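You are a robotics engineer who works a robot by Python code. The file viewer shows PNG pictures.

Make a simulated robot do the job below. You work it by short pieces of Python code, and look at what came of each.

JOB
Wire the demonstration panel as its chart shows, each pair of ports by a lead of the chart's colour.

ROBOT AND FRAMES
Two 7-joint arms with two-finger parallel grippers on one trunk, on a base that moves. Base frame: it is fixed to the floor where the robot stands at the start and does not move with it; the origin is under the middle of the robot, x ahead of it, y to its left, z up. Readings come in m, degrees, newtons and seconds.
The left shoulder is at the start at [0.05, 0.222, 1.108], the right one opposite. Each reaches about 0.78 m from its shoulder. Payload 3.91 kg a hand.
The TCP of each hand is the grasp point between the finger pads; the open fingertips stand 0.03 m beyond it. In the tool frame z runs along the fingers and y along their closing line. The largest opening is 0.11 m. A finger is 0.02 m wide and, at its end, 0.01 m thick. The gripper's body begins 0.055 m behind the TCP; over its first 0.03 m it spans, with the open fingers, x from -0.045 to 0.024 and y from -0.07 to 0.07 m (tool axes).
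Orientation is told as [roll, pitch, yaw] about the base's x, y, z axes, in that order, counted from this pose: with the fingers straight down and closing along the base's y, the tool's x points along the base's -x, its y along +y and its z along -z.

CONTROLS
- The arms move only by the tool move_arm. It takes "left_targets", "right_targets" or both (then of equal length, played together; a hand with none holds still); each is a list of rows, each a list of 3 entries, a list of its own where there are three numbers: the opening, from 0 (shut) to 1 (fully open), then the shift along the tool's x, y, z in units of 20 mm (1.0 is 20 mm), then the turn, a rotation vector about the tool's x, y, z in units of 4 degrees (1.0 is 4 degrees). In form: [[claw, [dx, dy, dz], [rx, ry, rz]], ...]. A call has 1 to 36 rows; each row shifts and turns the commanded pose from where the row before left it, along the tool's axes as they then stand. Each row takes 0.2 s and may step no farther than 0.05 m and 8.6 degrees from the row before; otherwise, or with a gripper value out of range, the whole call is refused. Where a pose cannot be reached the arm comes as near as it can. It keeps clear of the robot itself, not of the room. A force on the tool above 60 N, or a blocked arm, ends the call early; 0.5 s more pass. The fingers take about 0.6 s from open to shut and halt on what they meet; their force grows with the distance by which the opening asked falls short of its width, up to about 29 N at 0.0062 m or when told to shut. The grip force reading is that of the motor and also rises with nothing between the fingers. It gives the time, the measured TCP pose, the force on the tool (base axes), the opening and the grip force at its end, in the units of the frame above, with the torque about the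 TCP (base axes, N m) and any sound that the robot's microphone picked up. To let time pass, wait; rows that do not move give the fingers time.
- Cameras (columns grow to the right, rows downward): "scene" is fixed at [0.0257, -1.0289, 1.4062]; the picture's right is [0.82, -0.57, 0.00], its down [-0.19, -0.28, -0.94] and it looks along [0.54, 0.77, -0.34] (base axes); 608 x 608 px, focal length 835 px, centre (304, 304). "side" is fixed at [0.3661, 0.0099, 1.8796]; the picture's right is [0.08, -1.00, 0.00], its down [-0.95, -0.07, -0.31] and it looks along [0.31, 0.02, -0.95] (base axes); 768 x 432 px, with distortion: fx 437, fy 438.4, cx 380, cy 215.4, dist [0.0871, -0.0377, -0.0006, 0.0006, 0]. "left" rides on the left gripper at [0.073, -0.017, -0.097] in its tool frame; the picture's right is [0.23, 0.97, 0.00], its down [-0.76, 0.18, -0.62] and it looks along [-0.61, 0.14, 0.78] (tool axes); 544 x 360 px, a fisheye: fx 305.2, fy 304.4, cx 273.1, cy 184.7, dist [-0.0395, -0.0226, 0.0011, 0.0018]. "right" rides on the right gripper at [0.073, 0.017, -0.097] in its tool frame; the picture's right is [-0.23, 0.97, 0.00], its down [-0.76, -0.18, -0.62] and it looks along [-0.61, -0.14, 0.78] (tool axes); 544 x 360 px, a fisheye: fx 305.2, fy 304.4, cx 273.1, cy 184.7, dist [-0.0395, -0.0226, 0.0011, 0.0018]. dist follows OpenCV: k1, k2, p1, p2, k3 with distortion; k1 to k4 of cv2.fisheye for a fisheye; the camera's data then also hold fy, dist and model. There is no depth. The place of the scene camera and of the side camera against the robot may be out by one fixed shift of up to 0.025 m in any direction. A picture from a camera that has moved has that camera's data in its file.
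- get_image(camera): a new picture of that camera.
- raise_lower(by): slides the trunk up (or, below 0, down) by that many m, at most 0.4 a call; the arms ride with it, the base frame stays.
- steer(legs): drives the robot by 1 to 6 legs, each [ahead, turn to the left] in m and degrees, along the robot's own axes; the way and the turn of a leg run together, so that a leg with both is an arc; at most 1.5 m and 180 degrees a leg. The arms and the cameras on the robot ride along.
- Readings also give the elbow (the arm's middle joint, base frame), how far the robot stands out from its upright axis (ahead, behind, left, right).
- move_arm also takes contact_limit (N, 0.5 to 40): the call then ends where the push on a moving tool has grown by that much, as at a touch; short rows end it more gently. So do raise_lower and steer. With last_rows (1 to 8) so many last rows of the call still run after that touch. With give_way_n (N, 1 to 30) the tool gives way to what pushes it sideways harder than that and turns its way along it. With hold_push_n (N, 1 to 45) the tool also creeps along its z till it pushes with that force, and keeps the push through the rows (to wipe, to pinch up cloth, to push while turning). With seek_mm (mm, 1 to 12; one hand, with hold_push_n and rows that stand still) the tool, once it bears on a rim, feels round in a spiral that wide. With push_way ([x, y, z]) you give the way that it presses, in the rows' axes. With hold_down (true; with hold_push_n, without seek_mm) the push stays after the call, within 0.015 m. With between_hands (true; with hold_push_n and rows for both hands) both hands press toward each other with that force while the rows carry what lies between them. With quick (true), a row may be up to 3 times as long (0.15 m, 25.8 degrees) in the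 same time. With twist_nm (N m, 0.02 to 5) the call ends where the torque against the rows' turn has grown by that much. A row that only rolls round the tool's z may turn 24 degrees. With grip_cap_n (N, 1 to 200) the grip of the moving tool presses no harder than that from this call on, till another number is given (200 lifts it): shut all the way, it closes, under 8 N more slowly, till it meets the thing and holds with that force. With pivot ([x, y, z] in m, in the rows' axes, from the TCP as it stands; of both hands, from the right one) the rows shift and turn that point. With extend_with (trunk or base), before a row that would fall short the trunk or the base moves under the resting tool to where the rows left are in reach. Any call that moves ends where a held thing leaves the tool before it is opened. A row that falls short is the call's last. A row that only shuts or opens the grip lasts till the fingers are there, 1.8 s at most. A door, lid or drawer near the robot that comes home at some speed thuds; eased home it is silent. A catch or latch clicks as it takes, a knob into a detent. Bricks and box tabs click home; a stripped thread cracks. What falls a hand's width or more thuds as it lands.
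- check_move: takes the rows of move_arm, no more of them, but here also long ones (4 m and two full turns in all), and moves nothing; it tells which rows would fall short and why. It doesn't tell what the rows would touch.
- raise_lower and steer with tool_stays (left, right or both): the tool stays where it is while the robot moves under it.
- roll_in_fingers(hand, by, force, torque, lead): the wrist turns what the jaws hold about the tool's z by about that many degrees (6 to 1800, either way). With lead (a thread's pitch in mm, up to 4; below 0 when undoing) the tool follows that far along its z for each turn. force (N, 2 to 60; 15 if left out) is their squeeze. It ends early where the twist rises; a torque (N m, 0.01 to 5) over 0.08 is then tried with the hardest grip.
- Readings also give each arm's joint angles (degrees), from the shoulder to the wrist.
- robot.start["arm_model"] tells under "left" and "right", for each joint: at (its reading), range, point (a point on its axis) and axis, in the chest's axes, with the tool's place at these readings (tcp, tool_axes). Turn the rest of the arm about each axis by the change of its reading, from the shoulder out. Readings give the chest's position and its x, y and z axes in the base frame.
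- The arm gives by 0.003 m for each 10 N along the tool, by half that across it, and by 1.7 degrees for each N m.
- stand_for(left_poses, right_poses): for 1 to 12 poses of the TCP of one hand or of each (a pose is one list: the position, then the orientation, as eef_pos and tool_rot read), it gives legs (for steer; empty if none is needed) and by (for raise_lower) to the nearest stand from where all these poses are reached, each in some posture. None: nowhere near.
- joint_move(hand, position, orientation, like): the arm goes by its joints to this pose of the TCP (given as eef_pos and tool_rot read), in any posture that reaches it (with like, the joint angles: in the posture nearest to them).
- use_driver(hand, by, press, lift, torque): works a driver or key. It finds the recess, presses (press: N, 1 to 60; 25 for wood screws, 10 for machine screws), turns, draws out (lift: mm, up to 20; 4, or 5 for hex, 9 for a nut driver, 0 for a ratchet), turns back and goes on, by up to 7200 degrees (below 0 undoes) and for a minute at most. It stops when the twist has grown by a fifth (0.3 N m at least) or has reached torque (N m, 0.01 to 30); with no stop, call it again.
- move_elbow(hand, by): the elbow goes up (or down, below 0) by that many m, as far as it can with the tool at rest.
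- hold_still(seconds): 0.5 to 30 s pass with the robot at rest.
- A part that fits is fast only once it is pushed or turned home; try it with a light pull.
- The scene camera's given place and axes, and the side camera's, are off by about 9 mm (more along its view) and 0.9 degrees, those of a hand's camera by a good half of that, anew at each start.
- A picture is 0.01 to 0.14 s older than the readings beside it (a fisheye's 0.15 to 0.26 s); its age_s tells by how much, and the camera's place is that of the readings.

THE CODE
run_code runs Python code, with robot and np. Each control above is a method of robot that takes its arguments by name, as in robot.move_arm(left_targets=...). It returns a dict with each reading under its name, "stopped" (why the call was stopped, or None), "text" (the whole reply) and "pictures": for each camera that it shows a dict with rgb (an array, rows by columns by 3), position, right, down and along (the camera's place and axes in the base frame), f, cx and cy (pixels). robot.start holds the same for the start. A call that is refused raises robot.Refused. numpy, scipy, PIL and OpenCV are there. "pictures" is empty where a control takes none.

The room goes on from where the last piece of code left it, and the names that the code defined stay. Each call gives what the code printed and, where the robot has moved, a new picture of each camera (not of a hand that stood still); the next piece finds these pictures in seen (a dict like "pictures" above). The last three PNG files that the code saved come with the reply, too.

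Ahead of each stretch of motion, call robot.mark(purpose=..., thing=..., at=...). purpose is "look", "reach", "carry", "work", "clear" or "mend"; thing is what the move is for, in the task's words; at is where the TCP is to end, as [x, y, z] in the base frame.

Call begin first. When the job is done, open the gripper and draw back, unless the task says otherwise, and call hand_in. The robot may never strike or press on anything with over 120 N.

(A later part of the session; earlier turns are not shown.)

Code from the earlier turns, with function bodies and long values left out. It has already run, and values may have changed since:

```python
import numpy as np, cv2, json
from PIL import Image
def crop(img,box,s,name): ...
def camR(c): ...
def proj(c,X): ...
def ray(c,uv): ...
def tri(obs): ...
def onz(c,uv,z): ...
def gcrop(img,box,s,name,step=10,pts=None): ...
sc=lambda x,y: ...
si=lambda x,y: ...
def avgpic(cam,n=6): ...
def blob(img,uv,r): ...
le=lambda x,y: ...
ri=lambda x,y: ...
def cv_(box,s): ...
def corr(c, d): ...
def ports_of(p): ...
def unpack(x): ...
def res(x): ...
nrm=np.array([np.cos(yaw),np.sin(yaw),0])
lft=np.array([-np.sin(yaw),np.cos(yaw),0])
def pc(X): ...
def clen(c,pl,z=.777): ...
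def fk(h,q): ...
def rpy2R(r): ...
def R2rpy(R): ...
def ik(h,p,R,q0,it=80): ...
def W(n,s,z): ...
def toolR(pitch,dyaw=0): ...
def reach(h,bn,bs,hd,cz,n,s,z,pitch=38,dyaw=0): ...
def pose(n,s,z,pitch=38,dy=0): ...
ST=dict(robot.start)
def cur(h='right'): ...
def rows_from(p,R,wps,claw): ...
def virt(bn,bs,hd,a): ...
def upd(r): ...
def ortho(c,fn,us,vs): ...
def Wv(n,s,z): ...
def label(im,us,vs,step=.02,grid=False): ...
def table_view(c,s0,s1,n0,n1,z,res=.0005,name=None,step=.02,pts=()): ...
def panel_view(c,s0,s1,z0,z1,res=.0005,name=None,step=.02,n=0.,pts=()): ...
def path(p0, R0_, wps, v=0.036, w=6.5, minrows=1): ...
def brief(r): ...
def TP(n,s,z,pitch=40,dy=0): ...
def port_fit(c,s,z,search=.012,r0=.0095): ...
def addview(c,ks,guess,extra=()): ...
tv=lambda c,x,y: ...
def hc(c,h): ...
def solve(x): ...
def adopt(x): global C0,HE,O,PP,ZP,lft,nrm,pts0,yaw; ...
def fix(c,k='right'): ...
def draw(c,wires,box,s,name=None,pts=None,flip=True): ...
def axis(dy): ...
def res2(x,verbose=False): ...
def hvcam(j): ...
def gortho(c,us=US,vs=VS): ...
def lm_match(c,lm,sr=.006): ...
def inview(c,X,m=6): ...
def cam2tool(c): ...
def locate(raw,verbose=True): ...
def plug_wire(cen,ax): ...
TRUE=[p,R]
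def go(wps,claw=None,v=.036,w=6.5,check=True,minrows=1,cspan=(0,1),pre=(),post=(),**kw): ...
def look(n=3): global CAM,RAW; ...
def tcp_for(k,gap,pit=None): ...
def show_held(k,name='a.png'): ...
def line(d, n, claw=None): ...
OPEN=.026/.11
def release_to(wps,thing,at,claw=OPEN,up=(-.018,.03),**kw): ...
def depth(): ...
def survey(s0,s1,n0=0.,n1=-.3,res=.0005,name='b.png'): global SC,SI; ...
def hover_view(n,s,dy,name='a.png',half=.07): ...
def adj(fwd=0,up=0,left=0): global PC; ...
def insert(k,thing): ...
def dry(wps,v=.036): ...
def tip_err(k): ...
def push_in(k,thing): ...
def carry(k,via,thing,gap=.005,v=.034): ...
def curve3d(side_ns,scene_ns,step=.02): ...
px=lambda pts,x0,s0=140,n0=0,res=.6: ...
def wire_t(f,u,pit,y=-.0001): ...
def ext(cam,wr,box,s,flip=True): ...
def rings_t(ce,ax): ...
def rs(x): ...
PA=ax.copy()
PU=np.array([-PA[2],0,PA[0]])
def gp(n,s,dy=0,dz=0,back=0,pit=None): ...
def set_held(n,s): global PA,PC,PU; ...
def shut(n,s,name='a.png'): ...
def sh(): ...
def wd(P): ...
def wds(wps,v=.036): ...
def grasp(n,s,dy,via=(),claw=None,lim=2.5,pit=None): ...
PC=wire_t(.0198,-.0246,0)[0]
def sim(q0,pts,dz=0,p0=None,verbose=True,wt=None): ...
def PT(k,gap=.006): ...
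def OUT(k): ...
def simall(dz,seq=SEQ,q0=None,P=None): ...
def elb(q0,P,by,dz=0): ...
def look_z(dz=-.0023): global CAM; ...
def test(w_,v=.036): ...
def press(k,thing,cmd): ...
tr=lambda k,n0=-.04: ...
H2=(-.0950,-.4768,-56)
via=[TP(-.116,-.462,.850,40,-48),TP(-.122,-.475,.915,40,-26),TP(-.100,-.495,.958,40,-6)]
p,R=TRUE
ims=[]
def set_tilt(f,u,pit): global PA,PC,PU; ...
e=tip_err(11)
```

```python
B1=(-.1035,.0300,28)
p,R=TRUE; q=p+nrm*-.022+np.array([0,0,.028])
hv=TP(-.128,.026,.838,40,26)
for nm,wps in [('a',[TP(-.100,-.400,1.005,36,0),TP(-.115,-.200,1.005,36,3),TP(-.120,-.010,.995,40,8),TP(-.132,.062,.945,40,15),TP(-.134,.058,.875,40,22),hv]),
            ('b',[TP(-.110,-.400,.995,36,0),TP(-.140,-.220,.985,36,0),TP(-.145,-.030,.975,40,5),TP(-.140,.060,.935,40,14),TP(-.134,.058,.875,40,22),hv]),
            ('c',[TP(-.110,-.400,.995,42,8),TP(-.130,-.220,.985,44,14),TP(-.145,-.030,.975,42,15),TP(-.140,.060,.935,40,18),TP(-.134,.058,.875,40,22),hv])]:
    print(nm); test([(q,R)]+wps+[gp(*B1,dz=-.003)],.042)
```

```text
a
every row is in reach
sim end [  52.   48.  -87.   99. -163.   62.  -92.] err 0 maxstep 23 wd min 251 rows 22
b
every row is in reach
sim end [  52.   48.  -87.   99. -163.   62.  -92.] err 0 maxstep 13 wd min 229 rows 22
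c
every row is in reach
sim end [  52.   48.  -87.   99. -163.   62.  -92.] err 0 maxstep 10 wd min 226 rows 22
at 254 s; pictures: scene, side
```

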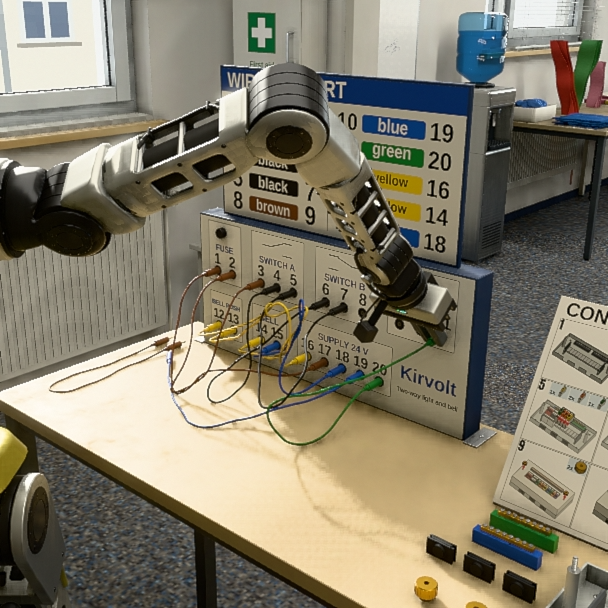

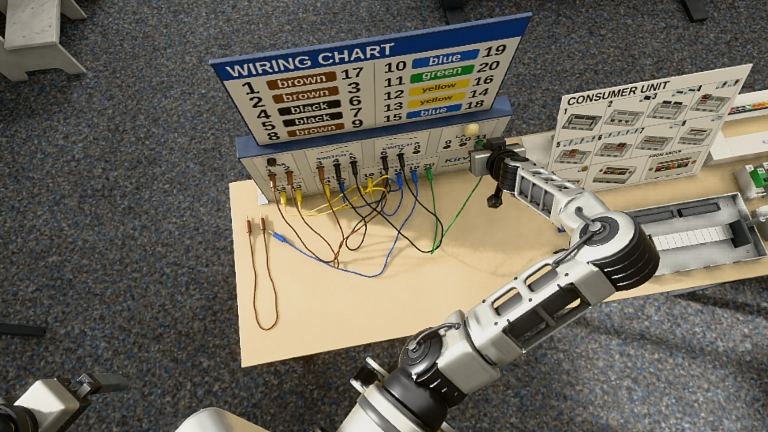

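```python
wps=[TP(-.108,-.400,.997,39,4),TP(-.126,-.220,.990,40,8),TP(-.140,-.030,.980,41,11),TP(-.140,.060,.935,40,16),TP(-.134,.058,.875,40,22),hv]
test([(q,R)]+wps+[gp(*B1,dz=-.003)],.042)
if 'every' in dry([(q,R)]+wps+[gp(*B1,dz=-.003)],.042):
    r=release_to(wps,'second plug of the blue lead',gp(*B1)[0],claw=.031/.11,v=.042,up=(-.022,.028))
    look(); hover_view(B1[0],B1[1],48); print(ST['right_joint angles'],pc(np.array(ST['right_elbow'])))
```

```text
every row is in reach
sim end [  52.   48.  -87.   99. -163.   62.  -92.] err 0 maxstep 12 wd min 234 rows 22
t 260.0 nsz [-129.1   26.6  841.3] rpy [ -0.2 -40.2  26.4] F [-0.5 -0.5  0.4] open 0.0305 grip 0.0 stop None
   > right joints allow a turn about the tool's z of: [270.0, -120.0]
fix [13] rms 0.09 TCP [-129.7   26.5  839.3] rpy [  0.04 -39.85  26.06]
[49.8, 47.9, -78.1, 105.4, -161.3, 70.9, -96.4] [[-0.2139 -0.3092  1.0508]]
at 260 s; pictures: scene, right, side, a.png
```

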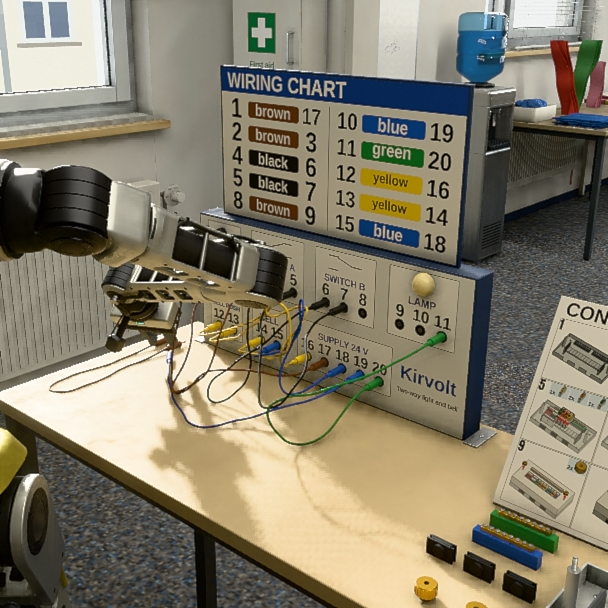

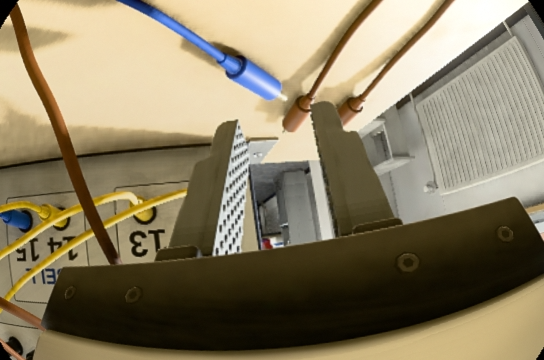

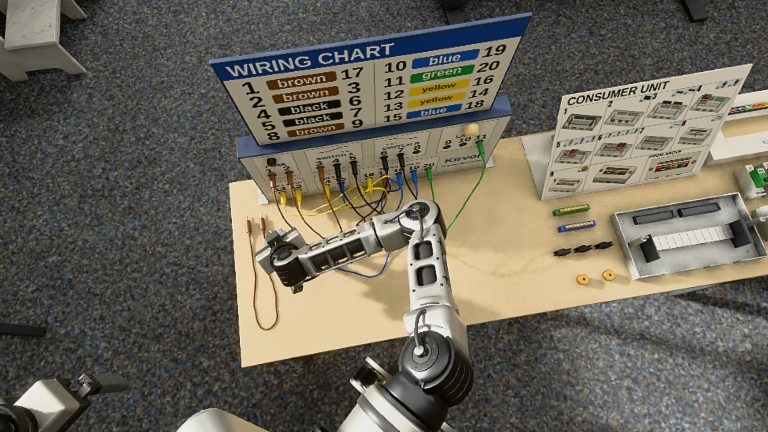

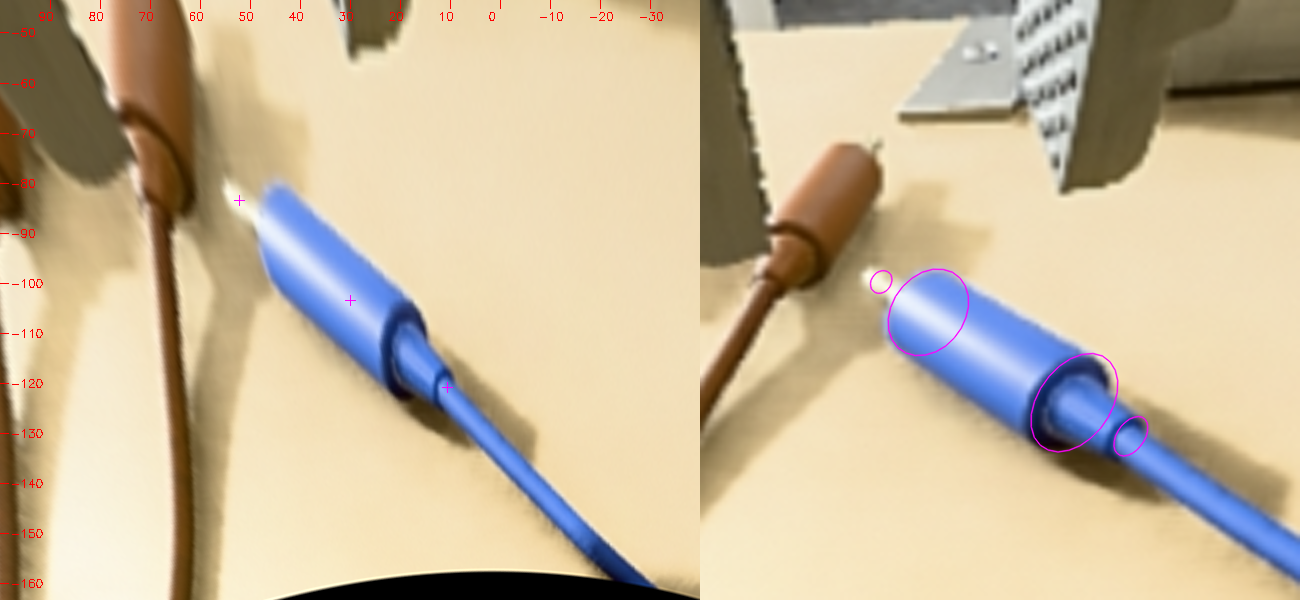

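```python
def grasp(n,s,dy,via=(),claw=None,lim=2.5,pit=None):
    r=go(list(via)+[gp(n,s,dy,dz=.011,pit=pit),gp(n,s,dy,dz=-.0035,pit=pit)],v=.005,contact_limit=lim,claw=claw,cspan=(0,.4))
    look(2); z=ST['right_eef_pos'][2]; print('z read',z,'vision',pc(TRUE[0])[0][2])
    return bool(r['stopped']) and z<.8112
B1=(-.1023,.0297,29)
robot.mark(purpose='reach',thing='second plug of the blue lead',at=list(map(float,gp(*B1)[0])))
if grasp(*B1): shut(*B1[:2])
```

```text
t 262.6 nsz [-117.8   22.5  809.2] rpy [ -0.3 -40.2  29. ] F [ 0.4 -0.3  0. ] open 0.0305 grip 0.1 stop stopped in row 10 (right hand): the force on the tool changed by as much as was asked; the commanded pose now lies on the row's line, as far along as the tool got
   > right joints allow a turn about the tool's z of: [270.0, -120.0]
   > stopped in row 10 (right hand): the force on the tool changed by as much as was asked; the commanded pose now lies on the row's line, as far along as the tool got
no landmarks
z read 0.8092 vision 0.8101384710952231
t 263.1 nsz [-116.5   21.6  809.8] rpy [ -0.3 -40.2  29. ] F [-0.5 -0.8  0.6] open 0.0118 grip 29.0 stop None
   > right joints allow a turn about the tool's z of: [270.0, -120.0]
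fix [13] rms 0.08 TCP [-118.7   21.5  807.6] rpy [  0.02 -40.08  28.87]
held: fwd 18.3 up -23.9 pitch 40.08
at 263 s; pictures: scene, right, side, a.png
```

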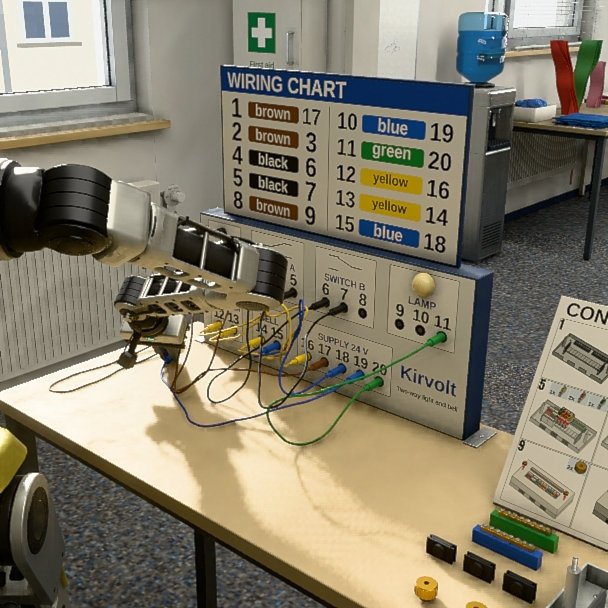

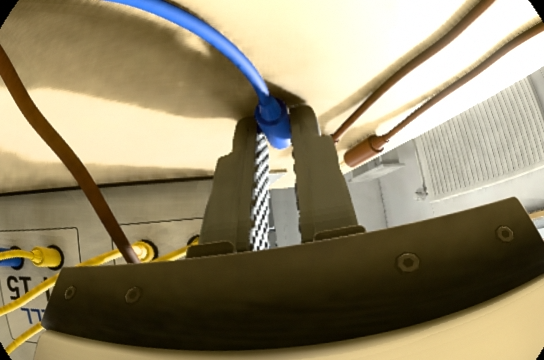

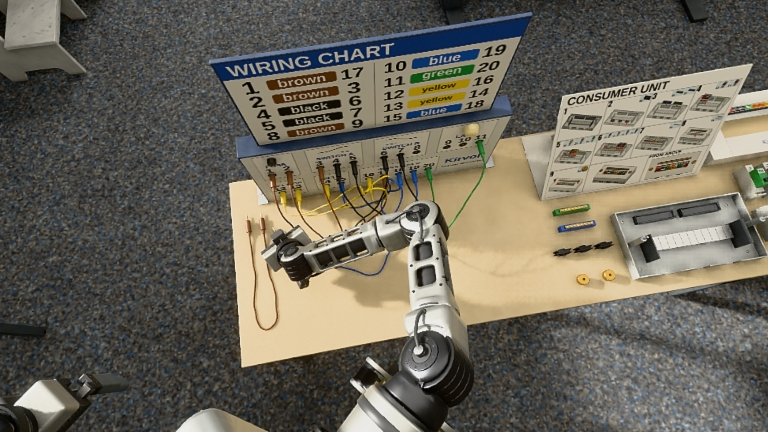

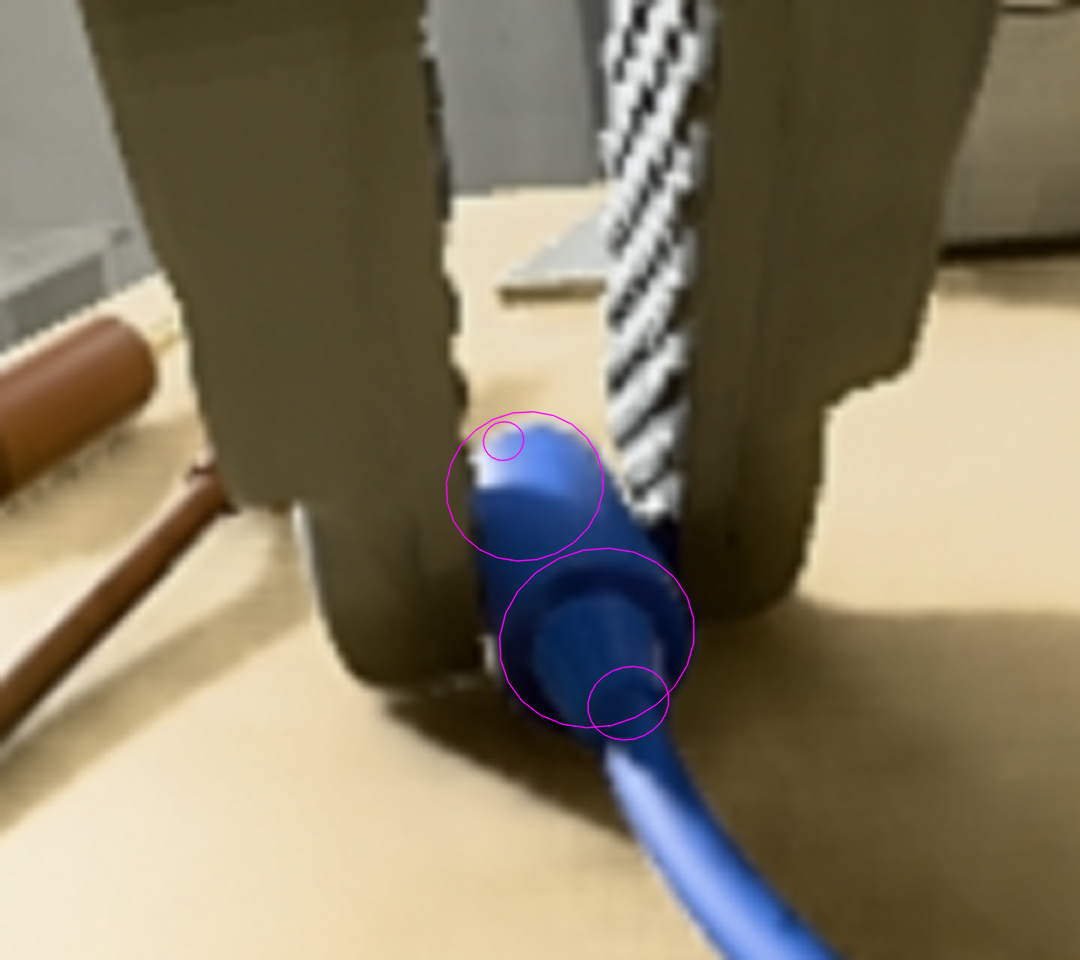

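```python
adj(fwd=-.8,up=-.6)
via=[TP(-.138,.032,.845,39,24),TP(-.168,.020,.925,36,12),TP(-.172,-.120,.972,28,-5),TP(-.160,-.290,.975,27,-12),TP(-.135,-.420,.975,34,-8),TP(-.098,-.457,.970,40,-1)]
test(via+[tcp_for(10,.006)],.04)
r=carry(10,via,'second plug of the blue lead',gap=.008,v=.04)
```

```text
every row is in reach
sim end [  42.  125.  -86.  110. -129.   16. -109.] err 0 maxstep 11 wd min 232 rows 20
t 267.8 nsz [ -54.3 -458.9  966.4] rpy [  0.  -40.6   0.2] F [ 0.9 -0.  -0.4] open 0.0117 grip 29.2 stop None
   > right joints allow a turn about the tool's z of: [350.0, -100.0]
fix [7, 8, 9, 't7', 't8', 't9', 't16', 't17', 't18', 't19', 't20', 't27', 't28'] rms 0.07 TCP [ -55.5 -460.2  965.3] rpy [ -0.08 -40.27   0.06]
tip n -7.9, off s -0.5 z 0.2
[47.0, 125.3, -88.3, 111.0, -128.3, 18.7, -112.6] [[-0.3927 -0.5278  1.2951]]
at 268 s; pictures: scene, right, side, a.png
```

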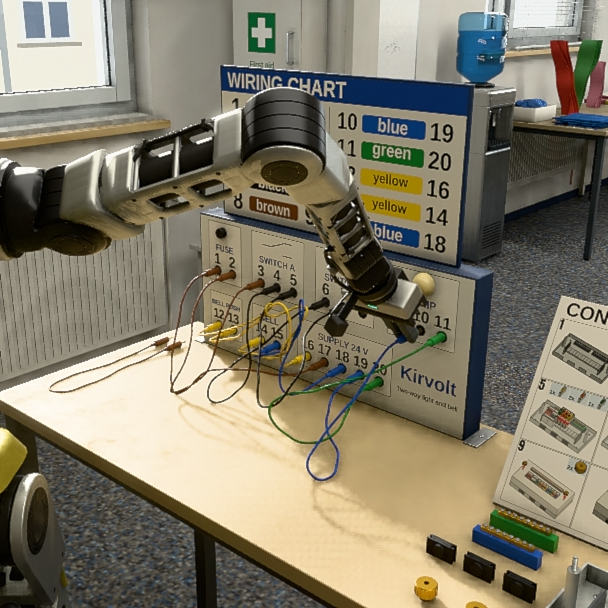

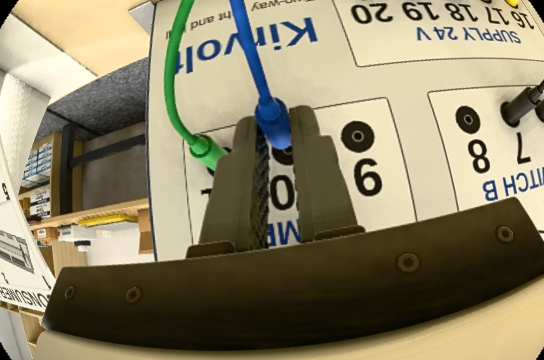

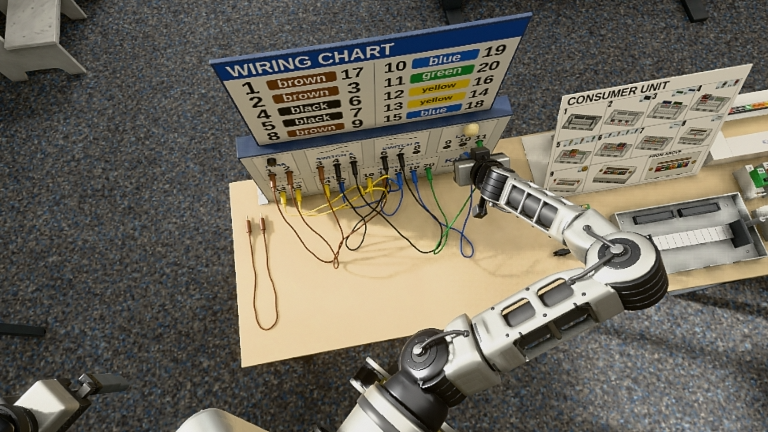

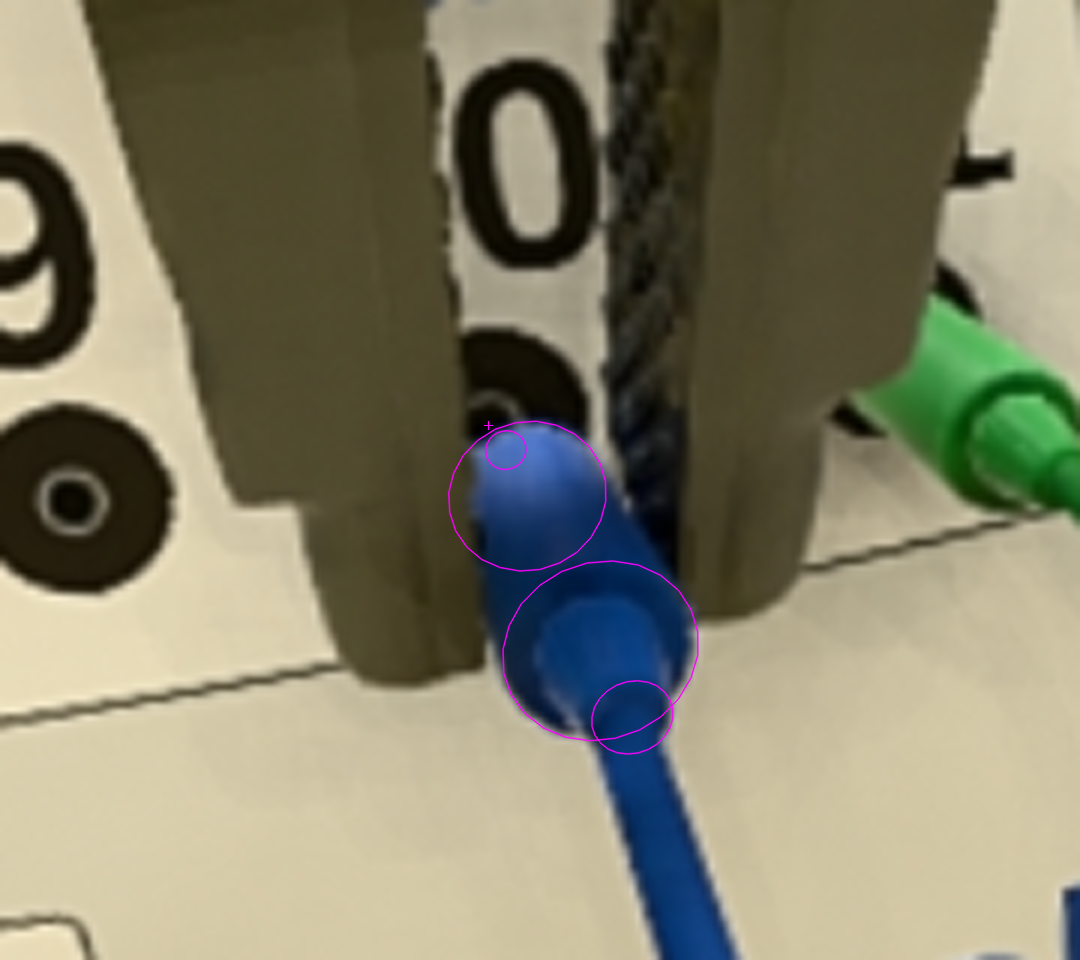

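```python
adj(fwd=-1,up=.3)
ok=push_in(10,'second plug of the blue lead')
A2=(-.0595,.0675,0)
p,R=TRUE; q=p+nrm*-.022+np.array([0,0,.028])
wps=[TP(-.108,-.375,.997,39,3),TP(-.126,-.210,.990,40,6),TP(-.125,-.020,.990,41,4),TP(-.108,.090,.945,40,0),TP(-.092,.088,.880,40,0),gp(*A2,dz=.030,back=.006)]
test([(q,R)]+wps+[gp(*A2,dz=-.003)],.042)
```

```text
t 269.3 nsz [ -37.9 -459.2  967.9] rpy [  0.  -40.4   0.3] F [-5.1  1.   0.1] open 0.0117 grip 28.8 stop None
   > right joints allow a turn about the tool's z of: [350.0, -100.0]
fix [7, 8, 9, 11, 't8', 't9', 't27', 't28', 't30'] rms 0.15 TCP [ -38.3 -459.4  965.4] rpy [  0.02 -40.15   0.16]
depth 8.2
t 270.9 nsz [ -31.5 -457.7  967.8] rpy [ -0.1 -40.6  -0. ] F [ 3.   0.5 -0.6] open 0.0117 grip 28.8 stop None
   > right joints allow a turn about the tool's z of: [350.0, -100.0]
   > heard: snap
fix [7, 8, 9, 11, 't8', 't9', 't27', 't28', 't30'] rms 0.19 TCP [ -31.8 -459.5  965. ] rpy [ -0.15 -40.38   0.19]
tip n 14.9, off s 0.2 z 0.3
SEATED pull 3.0 N
every row is in reach
sim end [  54.   29.  -79.   75. -160.   78.  -82.] err 0 maxstep 11 wd min 232 rows 22
at 271 s; pictures: scene, right, side, a.png
```

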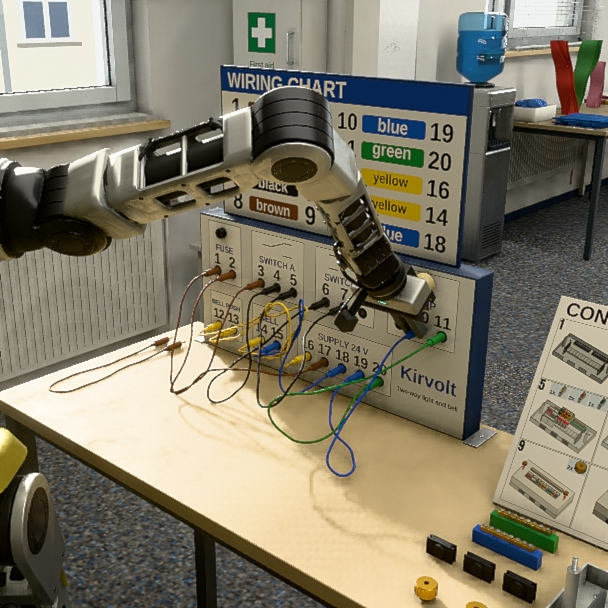

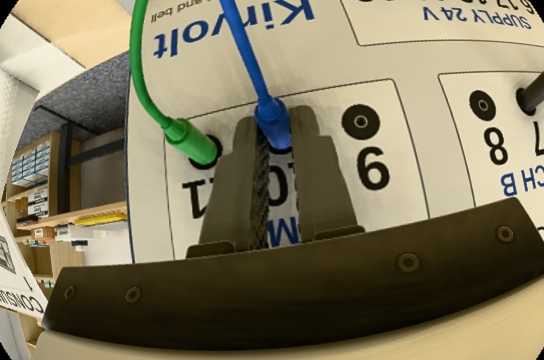

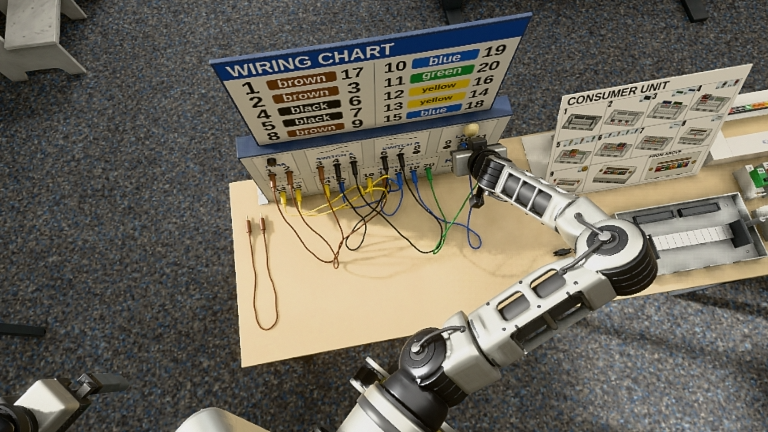

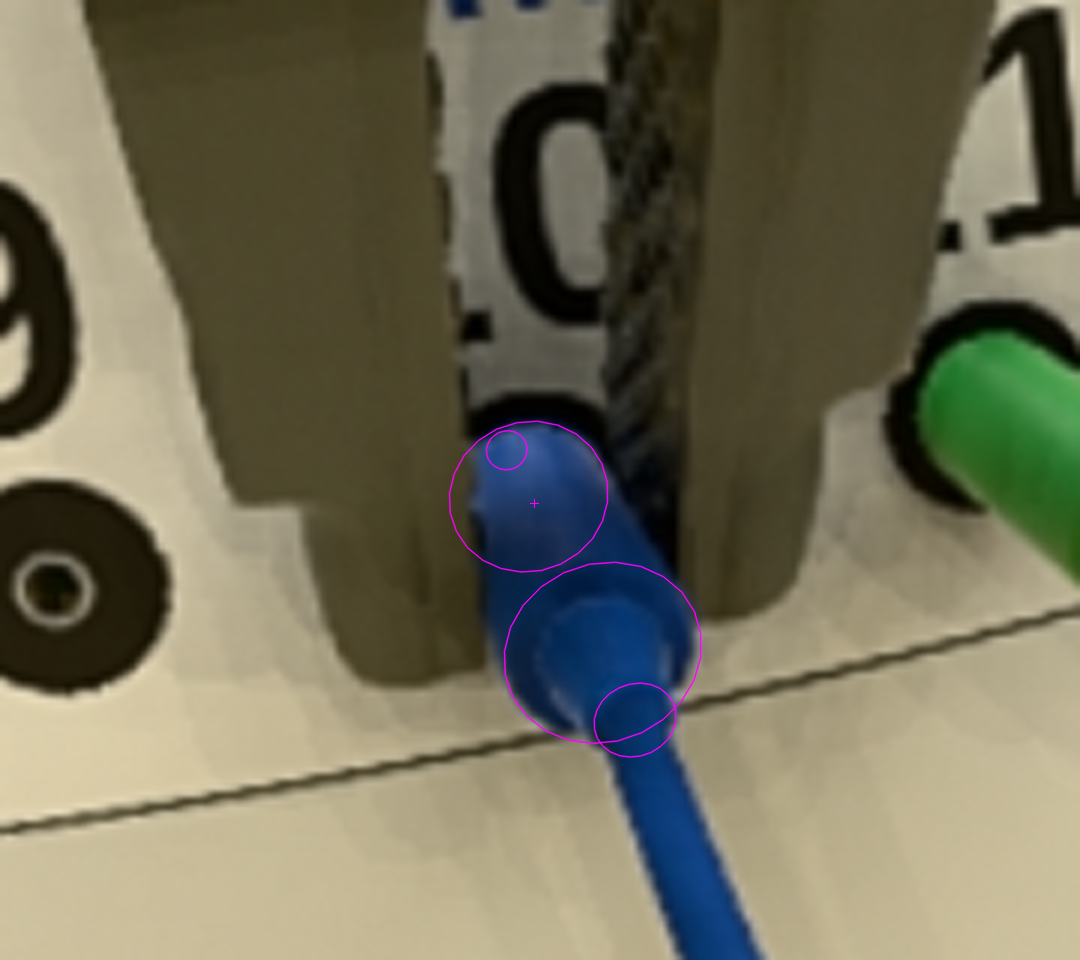

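```python
r=release_to(wps,'first plug of the left brown lead',gp(*A2)[0],claw=OPEN,v=.042,up=(-.022,.028))
look(); hover_view(*A2); print(ST['right_joint angles'],pc(np.array(ST['right_elbow'])))
```

```text
t 276.2 nsz [-84.   68.3 840.6] rpy [  0.1 -40.3  -0.1] F [ 0.8 -0.6 -0.6] open 0.026 grip 0.1 stop None
   > right joints allow a turn about the tool's z of: [260.0, -120.0]
fix [13, 't14'] rms 0.08 TCP [-84.1  69.  840.3] rpy [  0.38 -40.06  -0.12]
[63.3, 31.4, -88.2, 81.7, -152.0, 81.1, -77.1] [[-0.2041 -0.21    1.0696]]
at 276 s; pictures: scene, right, side, a.png
```

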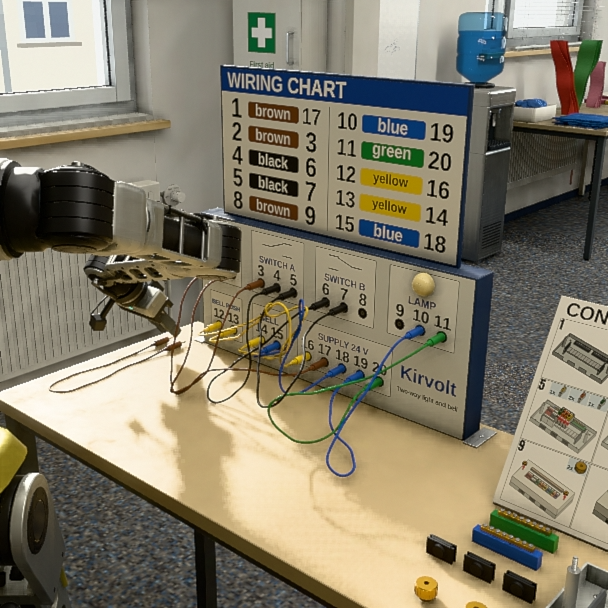

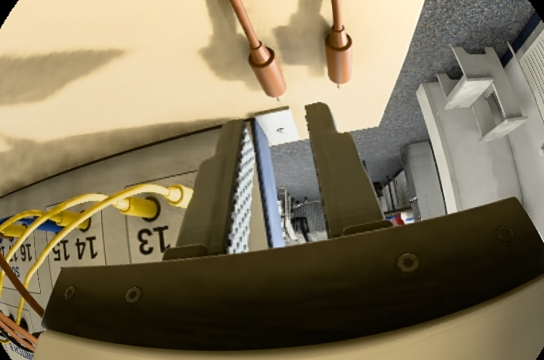

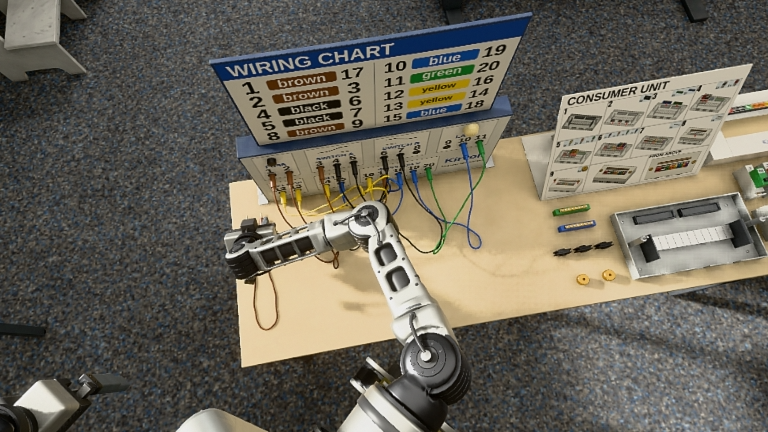

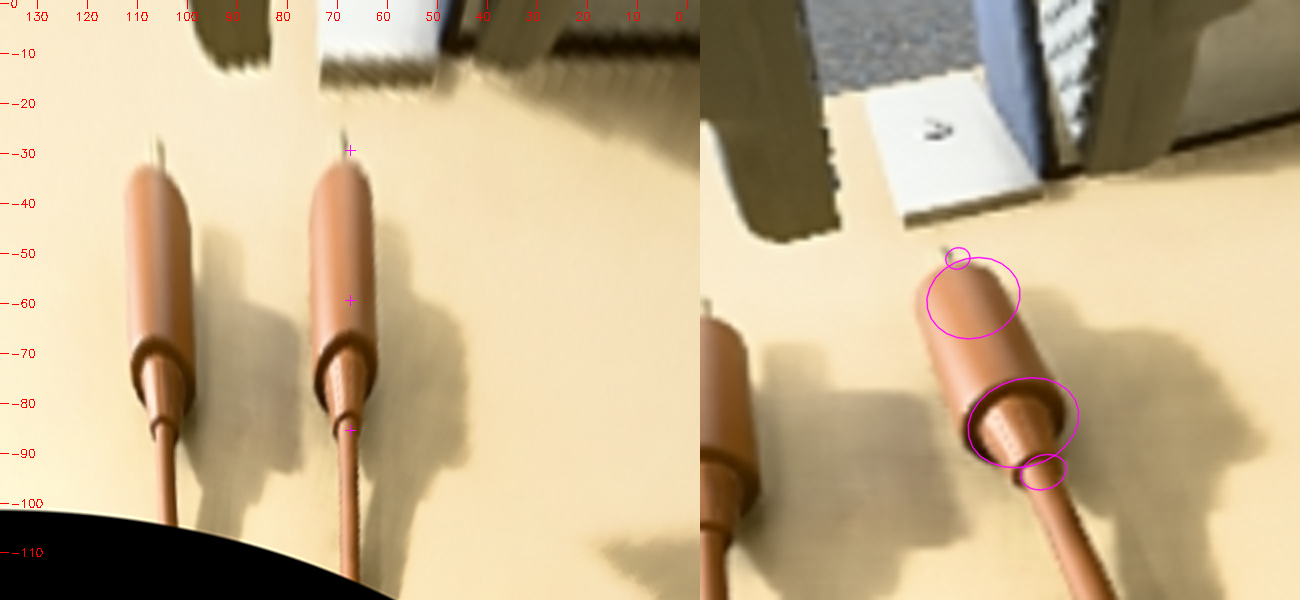

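```python
A2=(-.0595,.0686,0)
robot.mark(purpose='reach',thing='first plug of the left brown lead',at=list(map(float,gp(*A2)[0])))
if grasp(*A2): shut(*A2[:2])
```

```text
t 278.5 nsz [-78.5  69.1 808.9] rpy [  0.  -40.3  -0. ] F [-1.  -0.6  0.8] open 0.0259 grip 0.0 stop stopped in row 9 (right hand): the force on the tool changed by as much as was asked; the commanded pose now lies on the row's line, as far along as the tool got
   > right joints allow a turn about the tool's z of: [250.0, -120.0]
   > stopped in row 9 (right hand): the force on the tool changed by as much as was asked; the commanded pose now lies on the row's line, as far along as the tool got
no landmarks
z read 0.8089 vision 0.8097708157850703
t 279.1 nsz [-78.3  69.3 809.1] rpy [ -0.5 -39.9   0.4] F [0.7 0.7 0.5] open 0.0113 grip 29.1 stop None
   > right joints allow a turn about the tool's z of: [250.0, -120.0]
no landmarks
held: fwd 18.8 up -23.9 pitch 39.97
at 279 s; pictures: scene, right, side, a.png
```

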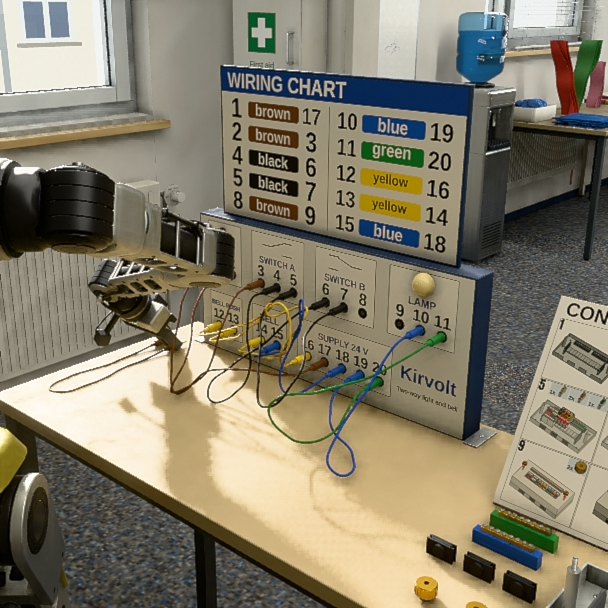

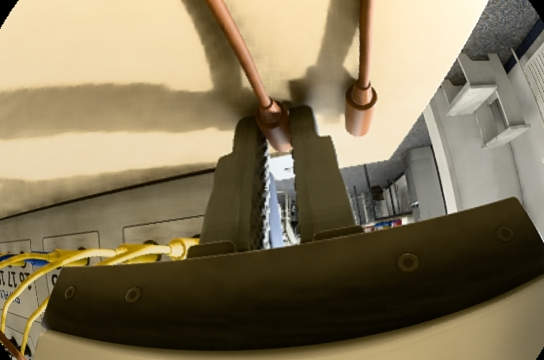

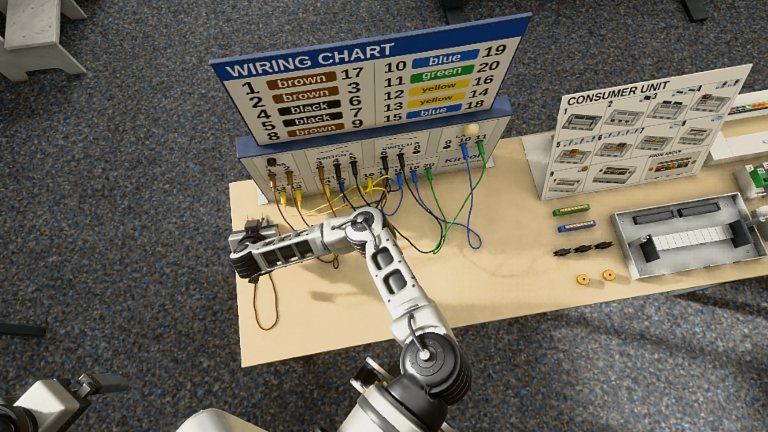

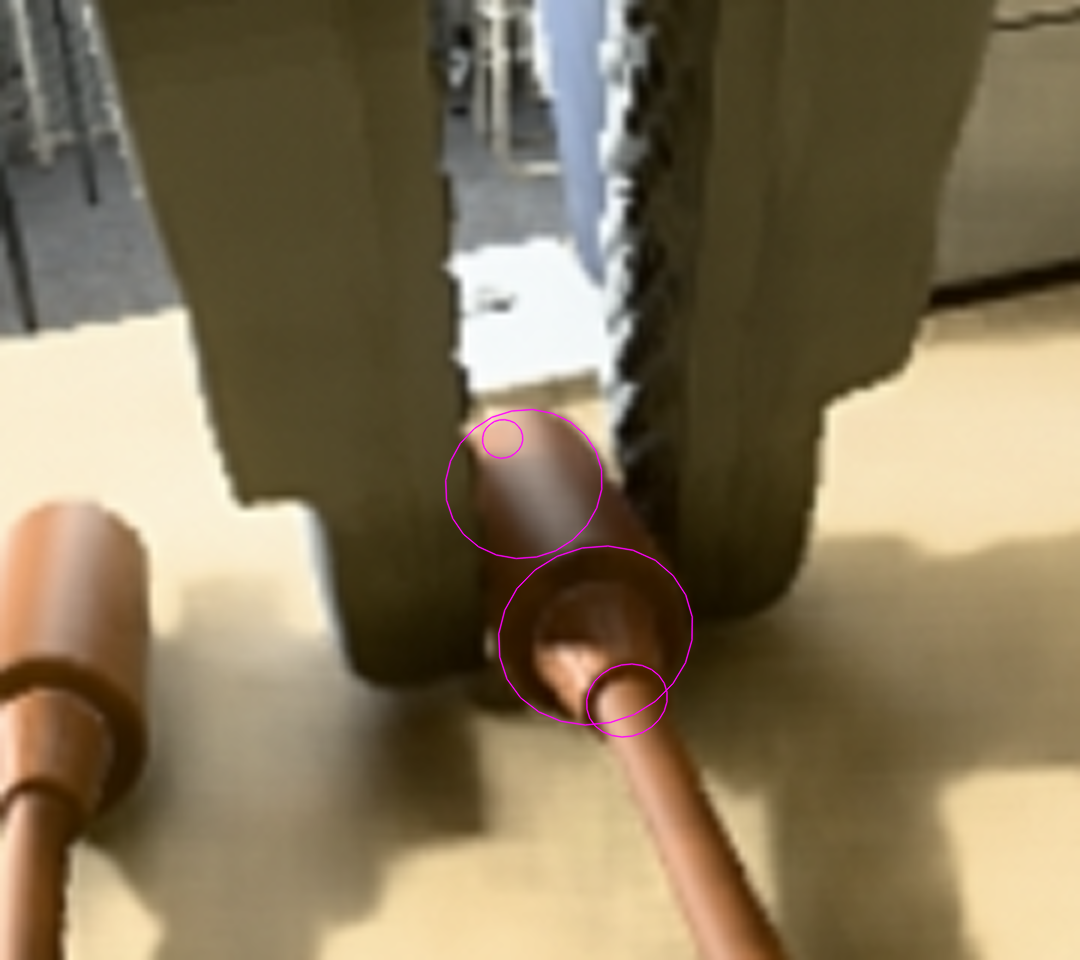

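```python
adj(fwd=.3)
via=[TP(-.108,.076,.842,39,-3),TP(-.172,.045,.900,34,-14),TP(-.202,-.095,.932,24,-28),TP(-.186,-.235,.950,22,-30),TP(-.142,-.330,.974,31,-16),TP(-.098,-.345,.972,39,-3)]
test(via+[tcp_for(8,.006)],.038)
r=carry(8,via,'first plug of the left brown lead',gap=.007,v=.038)
```

```text
every row is in reach
sim end [  48.  115.  -78.  122. -138.   41.  -97.] err 0 maxstep 11 wd min 234 rows 20
t 284.2 nsz [ -56.2 -347.4  964.7] rpy [ -0.  -39.9  -0.4] F [ 0.2  0.  -0.1] open 0.0113 grip 29.2 stop None
   > right joints allow a turn about the tool's z of: [330.0, -120.0]
fix [5, 6, 7, 9, 10, 11, 14, 18, 20, 't5', 't6', 't7', 't9', 't10', 't11', 't17', 't20', 't29', 't30'] rms 0.14 TCP [ -56.7 -348.2  961.4] rpy [  0.02 -39.83  -0.37]
tip n -7.7, off s -2.5 z -3.4
[67.1, 114.5, -91.0, 122.2, -136.3, 46.9, -105.4] [[-0.3634 -0.5344  1.2243]]
at 285 s; pictures: scene, right, side, a.png
```

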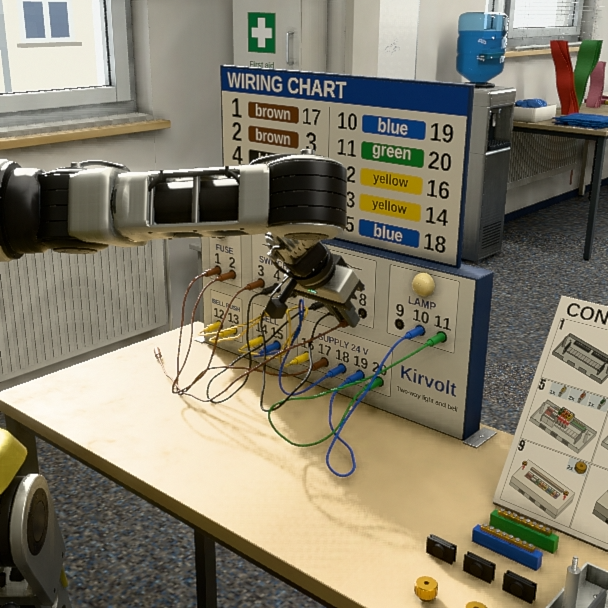

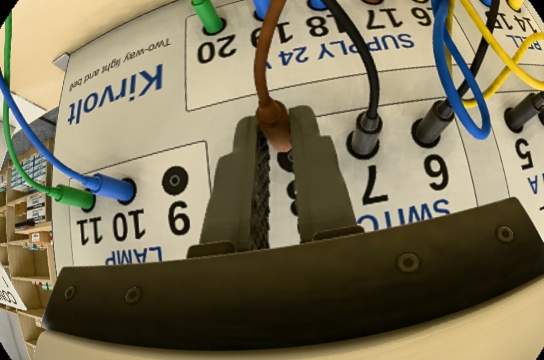

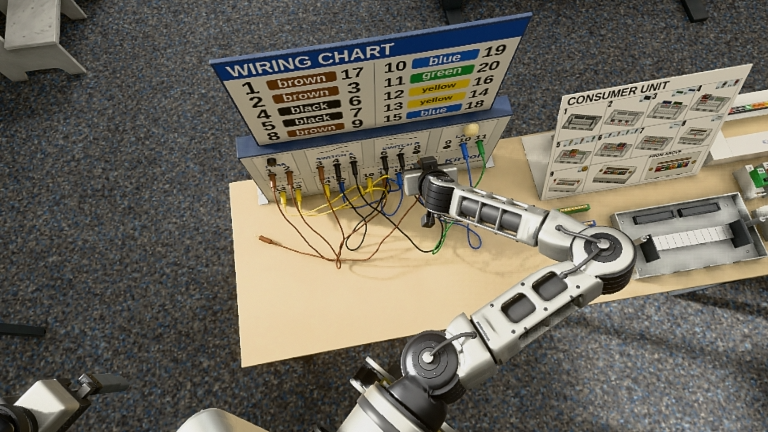

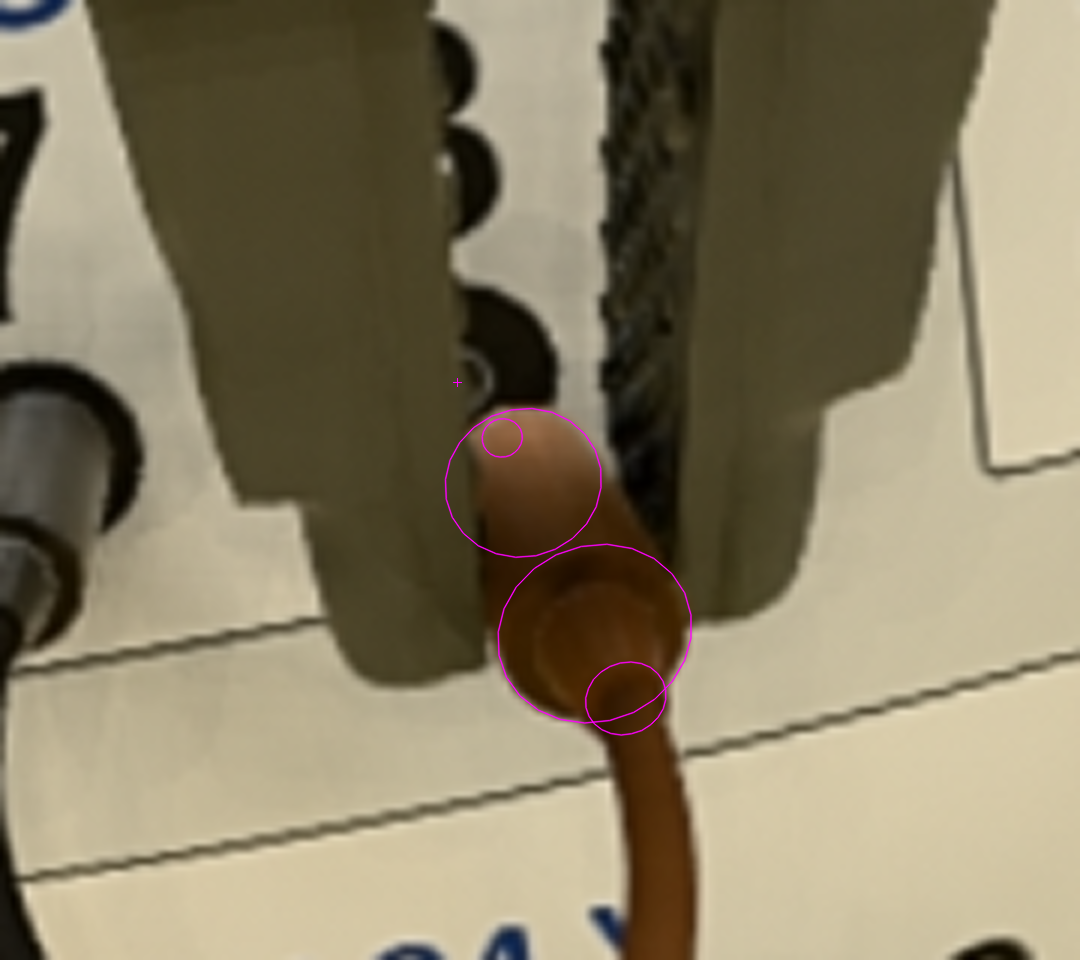

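```python
r=go([tcp_for(8,.0042)],v=.004,minrows=2); look(); show_held(8,'c.png')
e=tip_err(8); print(e@nrm,e@lft,e[2])
if abs(e@lft)<.002 and abs(e[2])<.002: push_in(8,'first plug of the left brown lead')
survey(.14,-.26,0.,-.28,res=.0004,name='b.png')
```

```text
t 285.3 nsz [ -53.4 -345.1  968. ] rpy [ -0.1 -39.9   0.2] F [ 1.1  0.6 -0.3] open 0.0113 grip 29.1 stop None
   > right joints allow a turn about the tool's z of: [330.0, -120.0]
fix [5, 6, 7, 9, 10, 11, 14, 19, 20, 't5', 't6', 't7', 't9', 't10', 't11', 't17', 't20', 't29', 't30'] rms 0.16 TCP [ -54.2 -346.   965.4] rpy [ -0.02 -39.82   0.13]
tip n -5.1, off s 0.1 z 0.6
0.005136894696085347 -0.0001331218664681083 -0.0005540285767484665
t 287.3 nsz [ -39.7 -344.4  965.9] rpy [ -0.3 -39.7   0.1] F [-3.7 -0.1  0.3] open 0.0113 grip 28.9 stop None
   > right joints allow a turn about the tool's z of: [330.0, -120.0]
fix [5, 6, 7, 9, 10, 11, 20, 't5', 't6', 't7', 't9', 't10', 't11', 't20', 't29', 't30'] rms 0.14 TCP [ -42.2 -346.   964.6] rpy [ -0.04 -39.65   0.1 ]
depth 6.8
t 288.7 nsz [ -32.9 -344.5  968.2] rpy [ -0.2 -40.1   0.3] F [ 3.8 -1.2 -1.1] open 0.0113 grip 28.9 stop None
   > right joints allow a turn about the tool's z of: [330.0, -120.0]
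   > heard: snap
fix [5, 6, 7, 9, 10, 11, 20, 't6', 't7', 't9', 't10', 't11', 't20', 't29', 't30'] rms 0.14 TCP [ -33.8 -346.   964.5] rpy [ -0.04 -39.68   0.06]
tip n 15.2, off s 0.0 z -0.4
SEATED pull 3.8 N
at 289 s; pictures: scene, right, side, c.png, a.png, b.png
```

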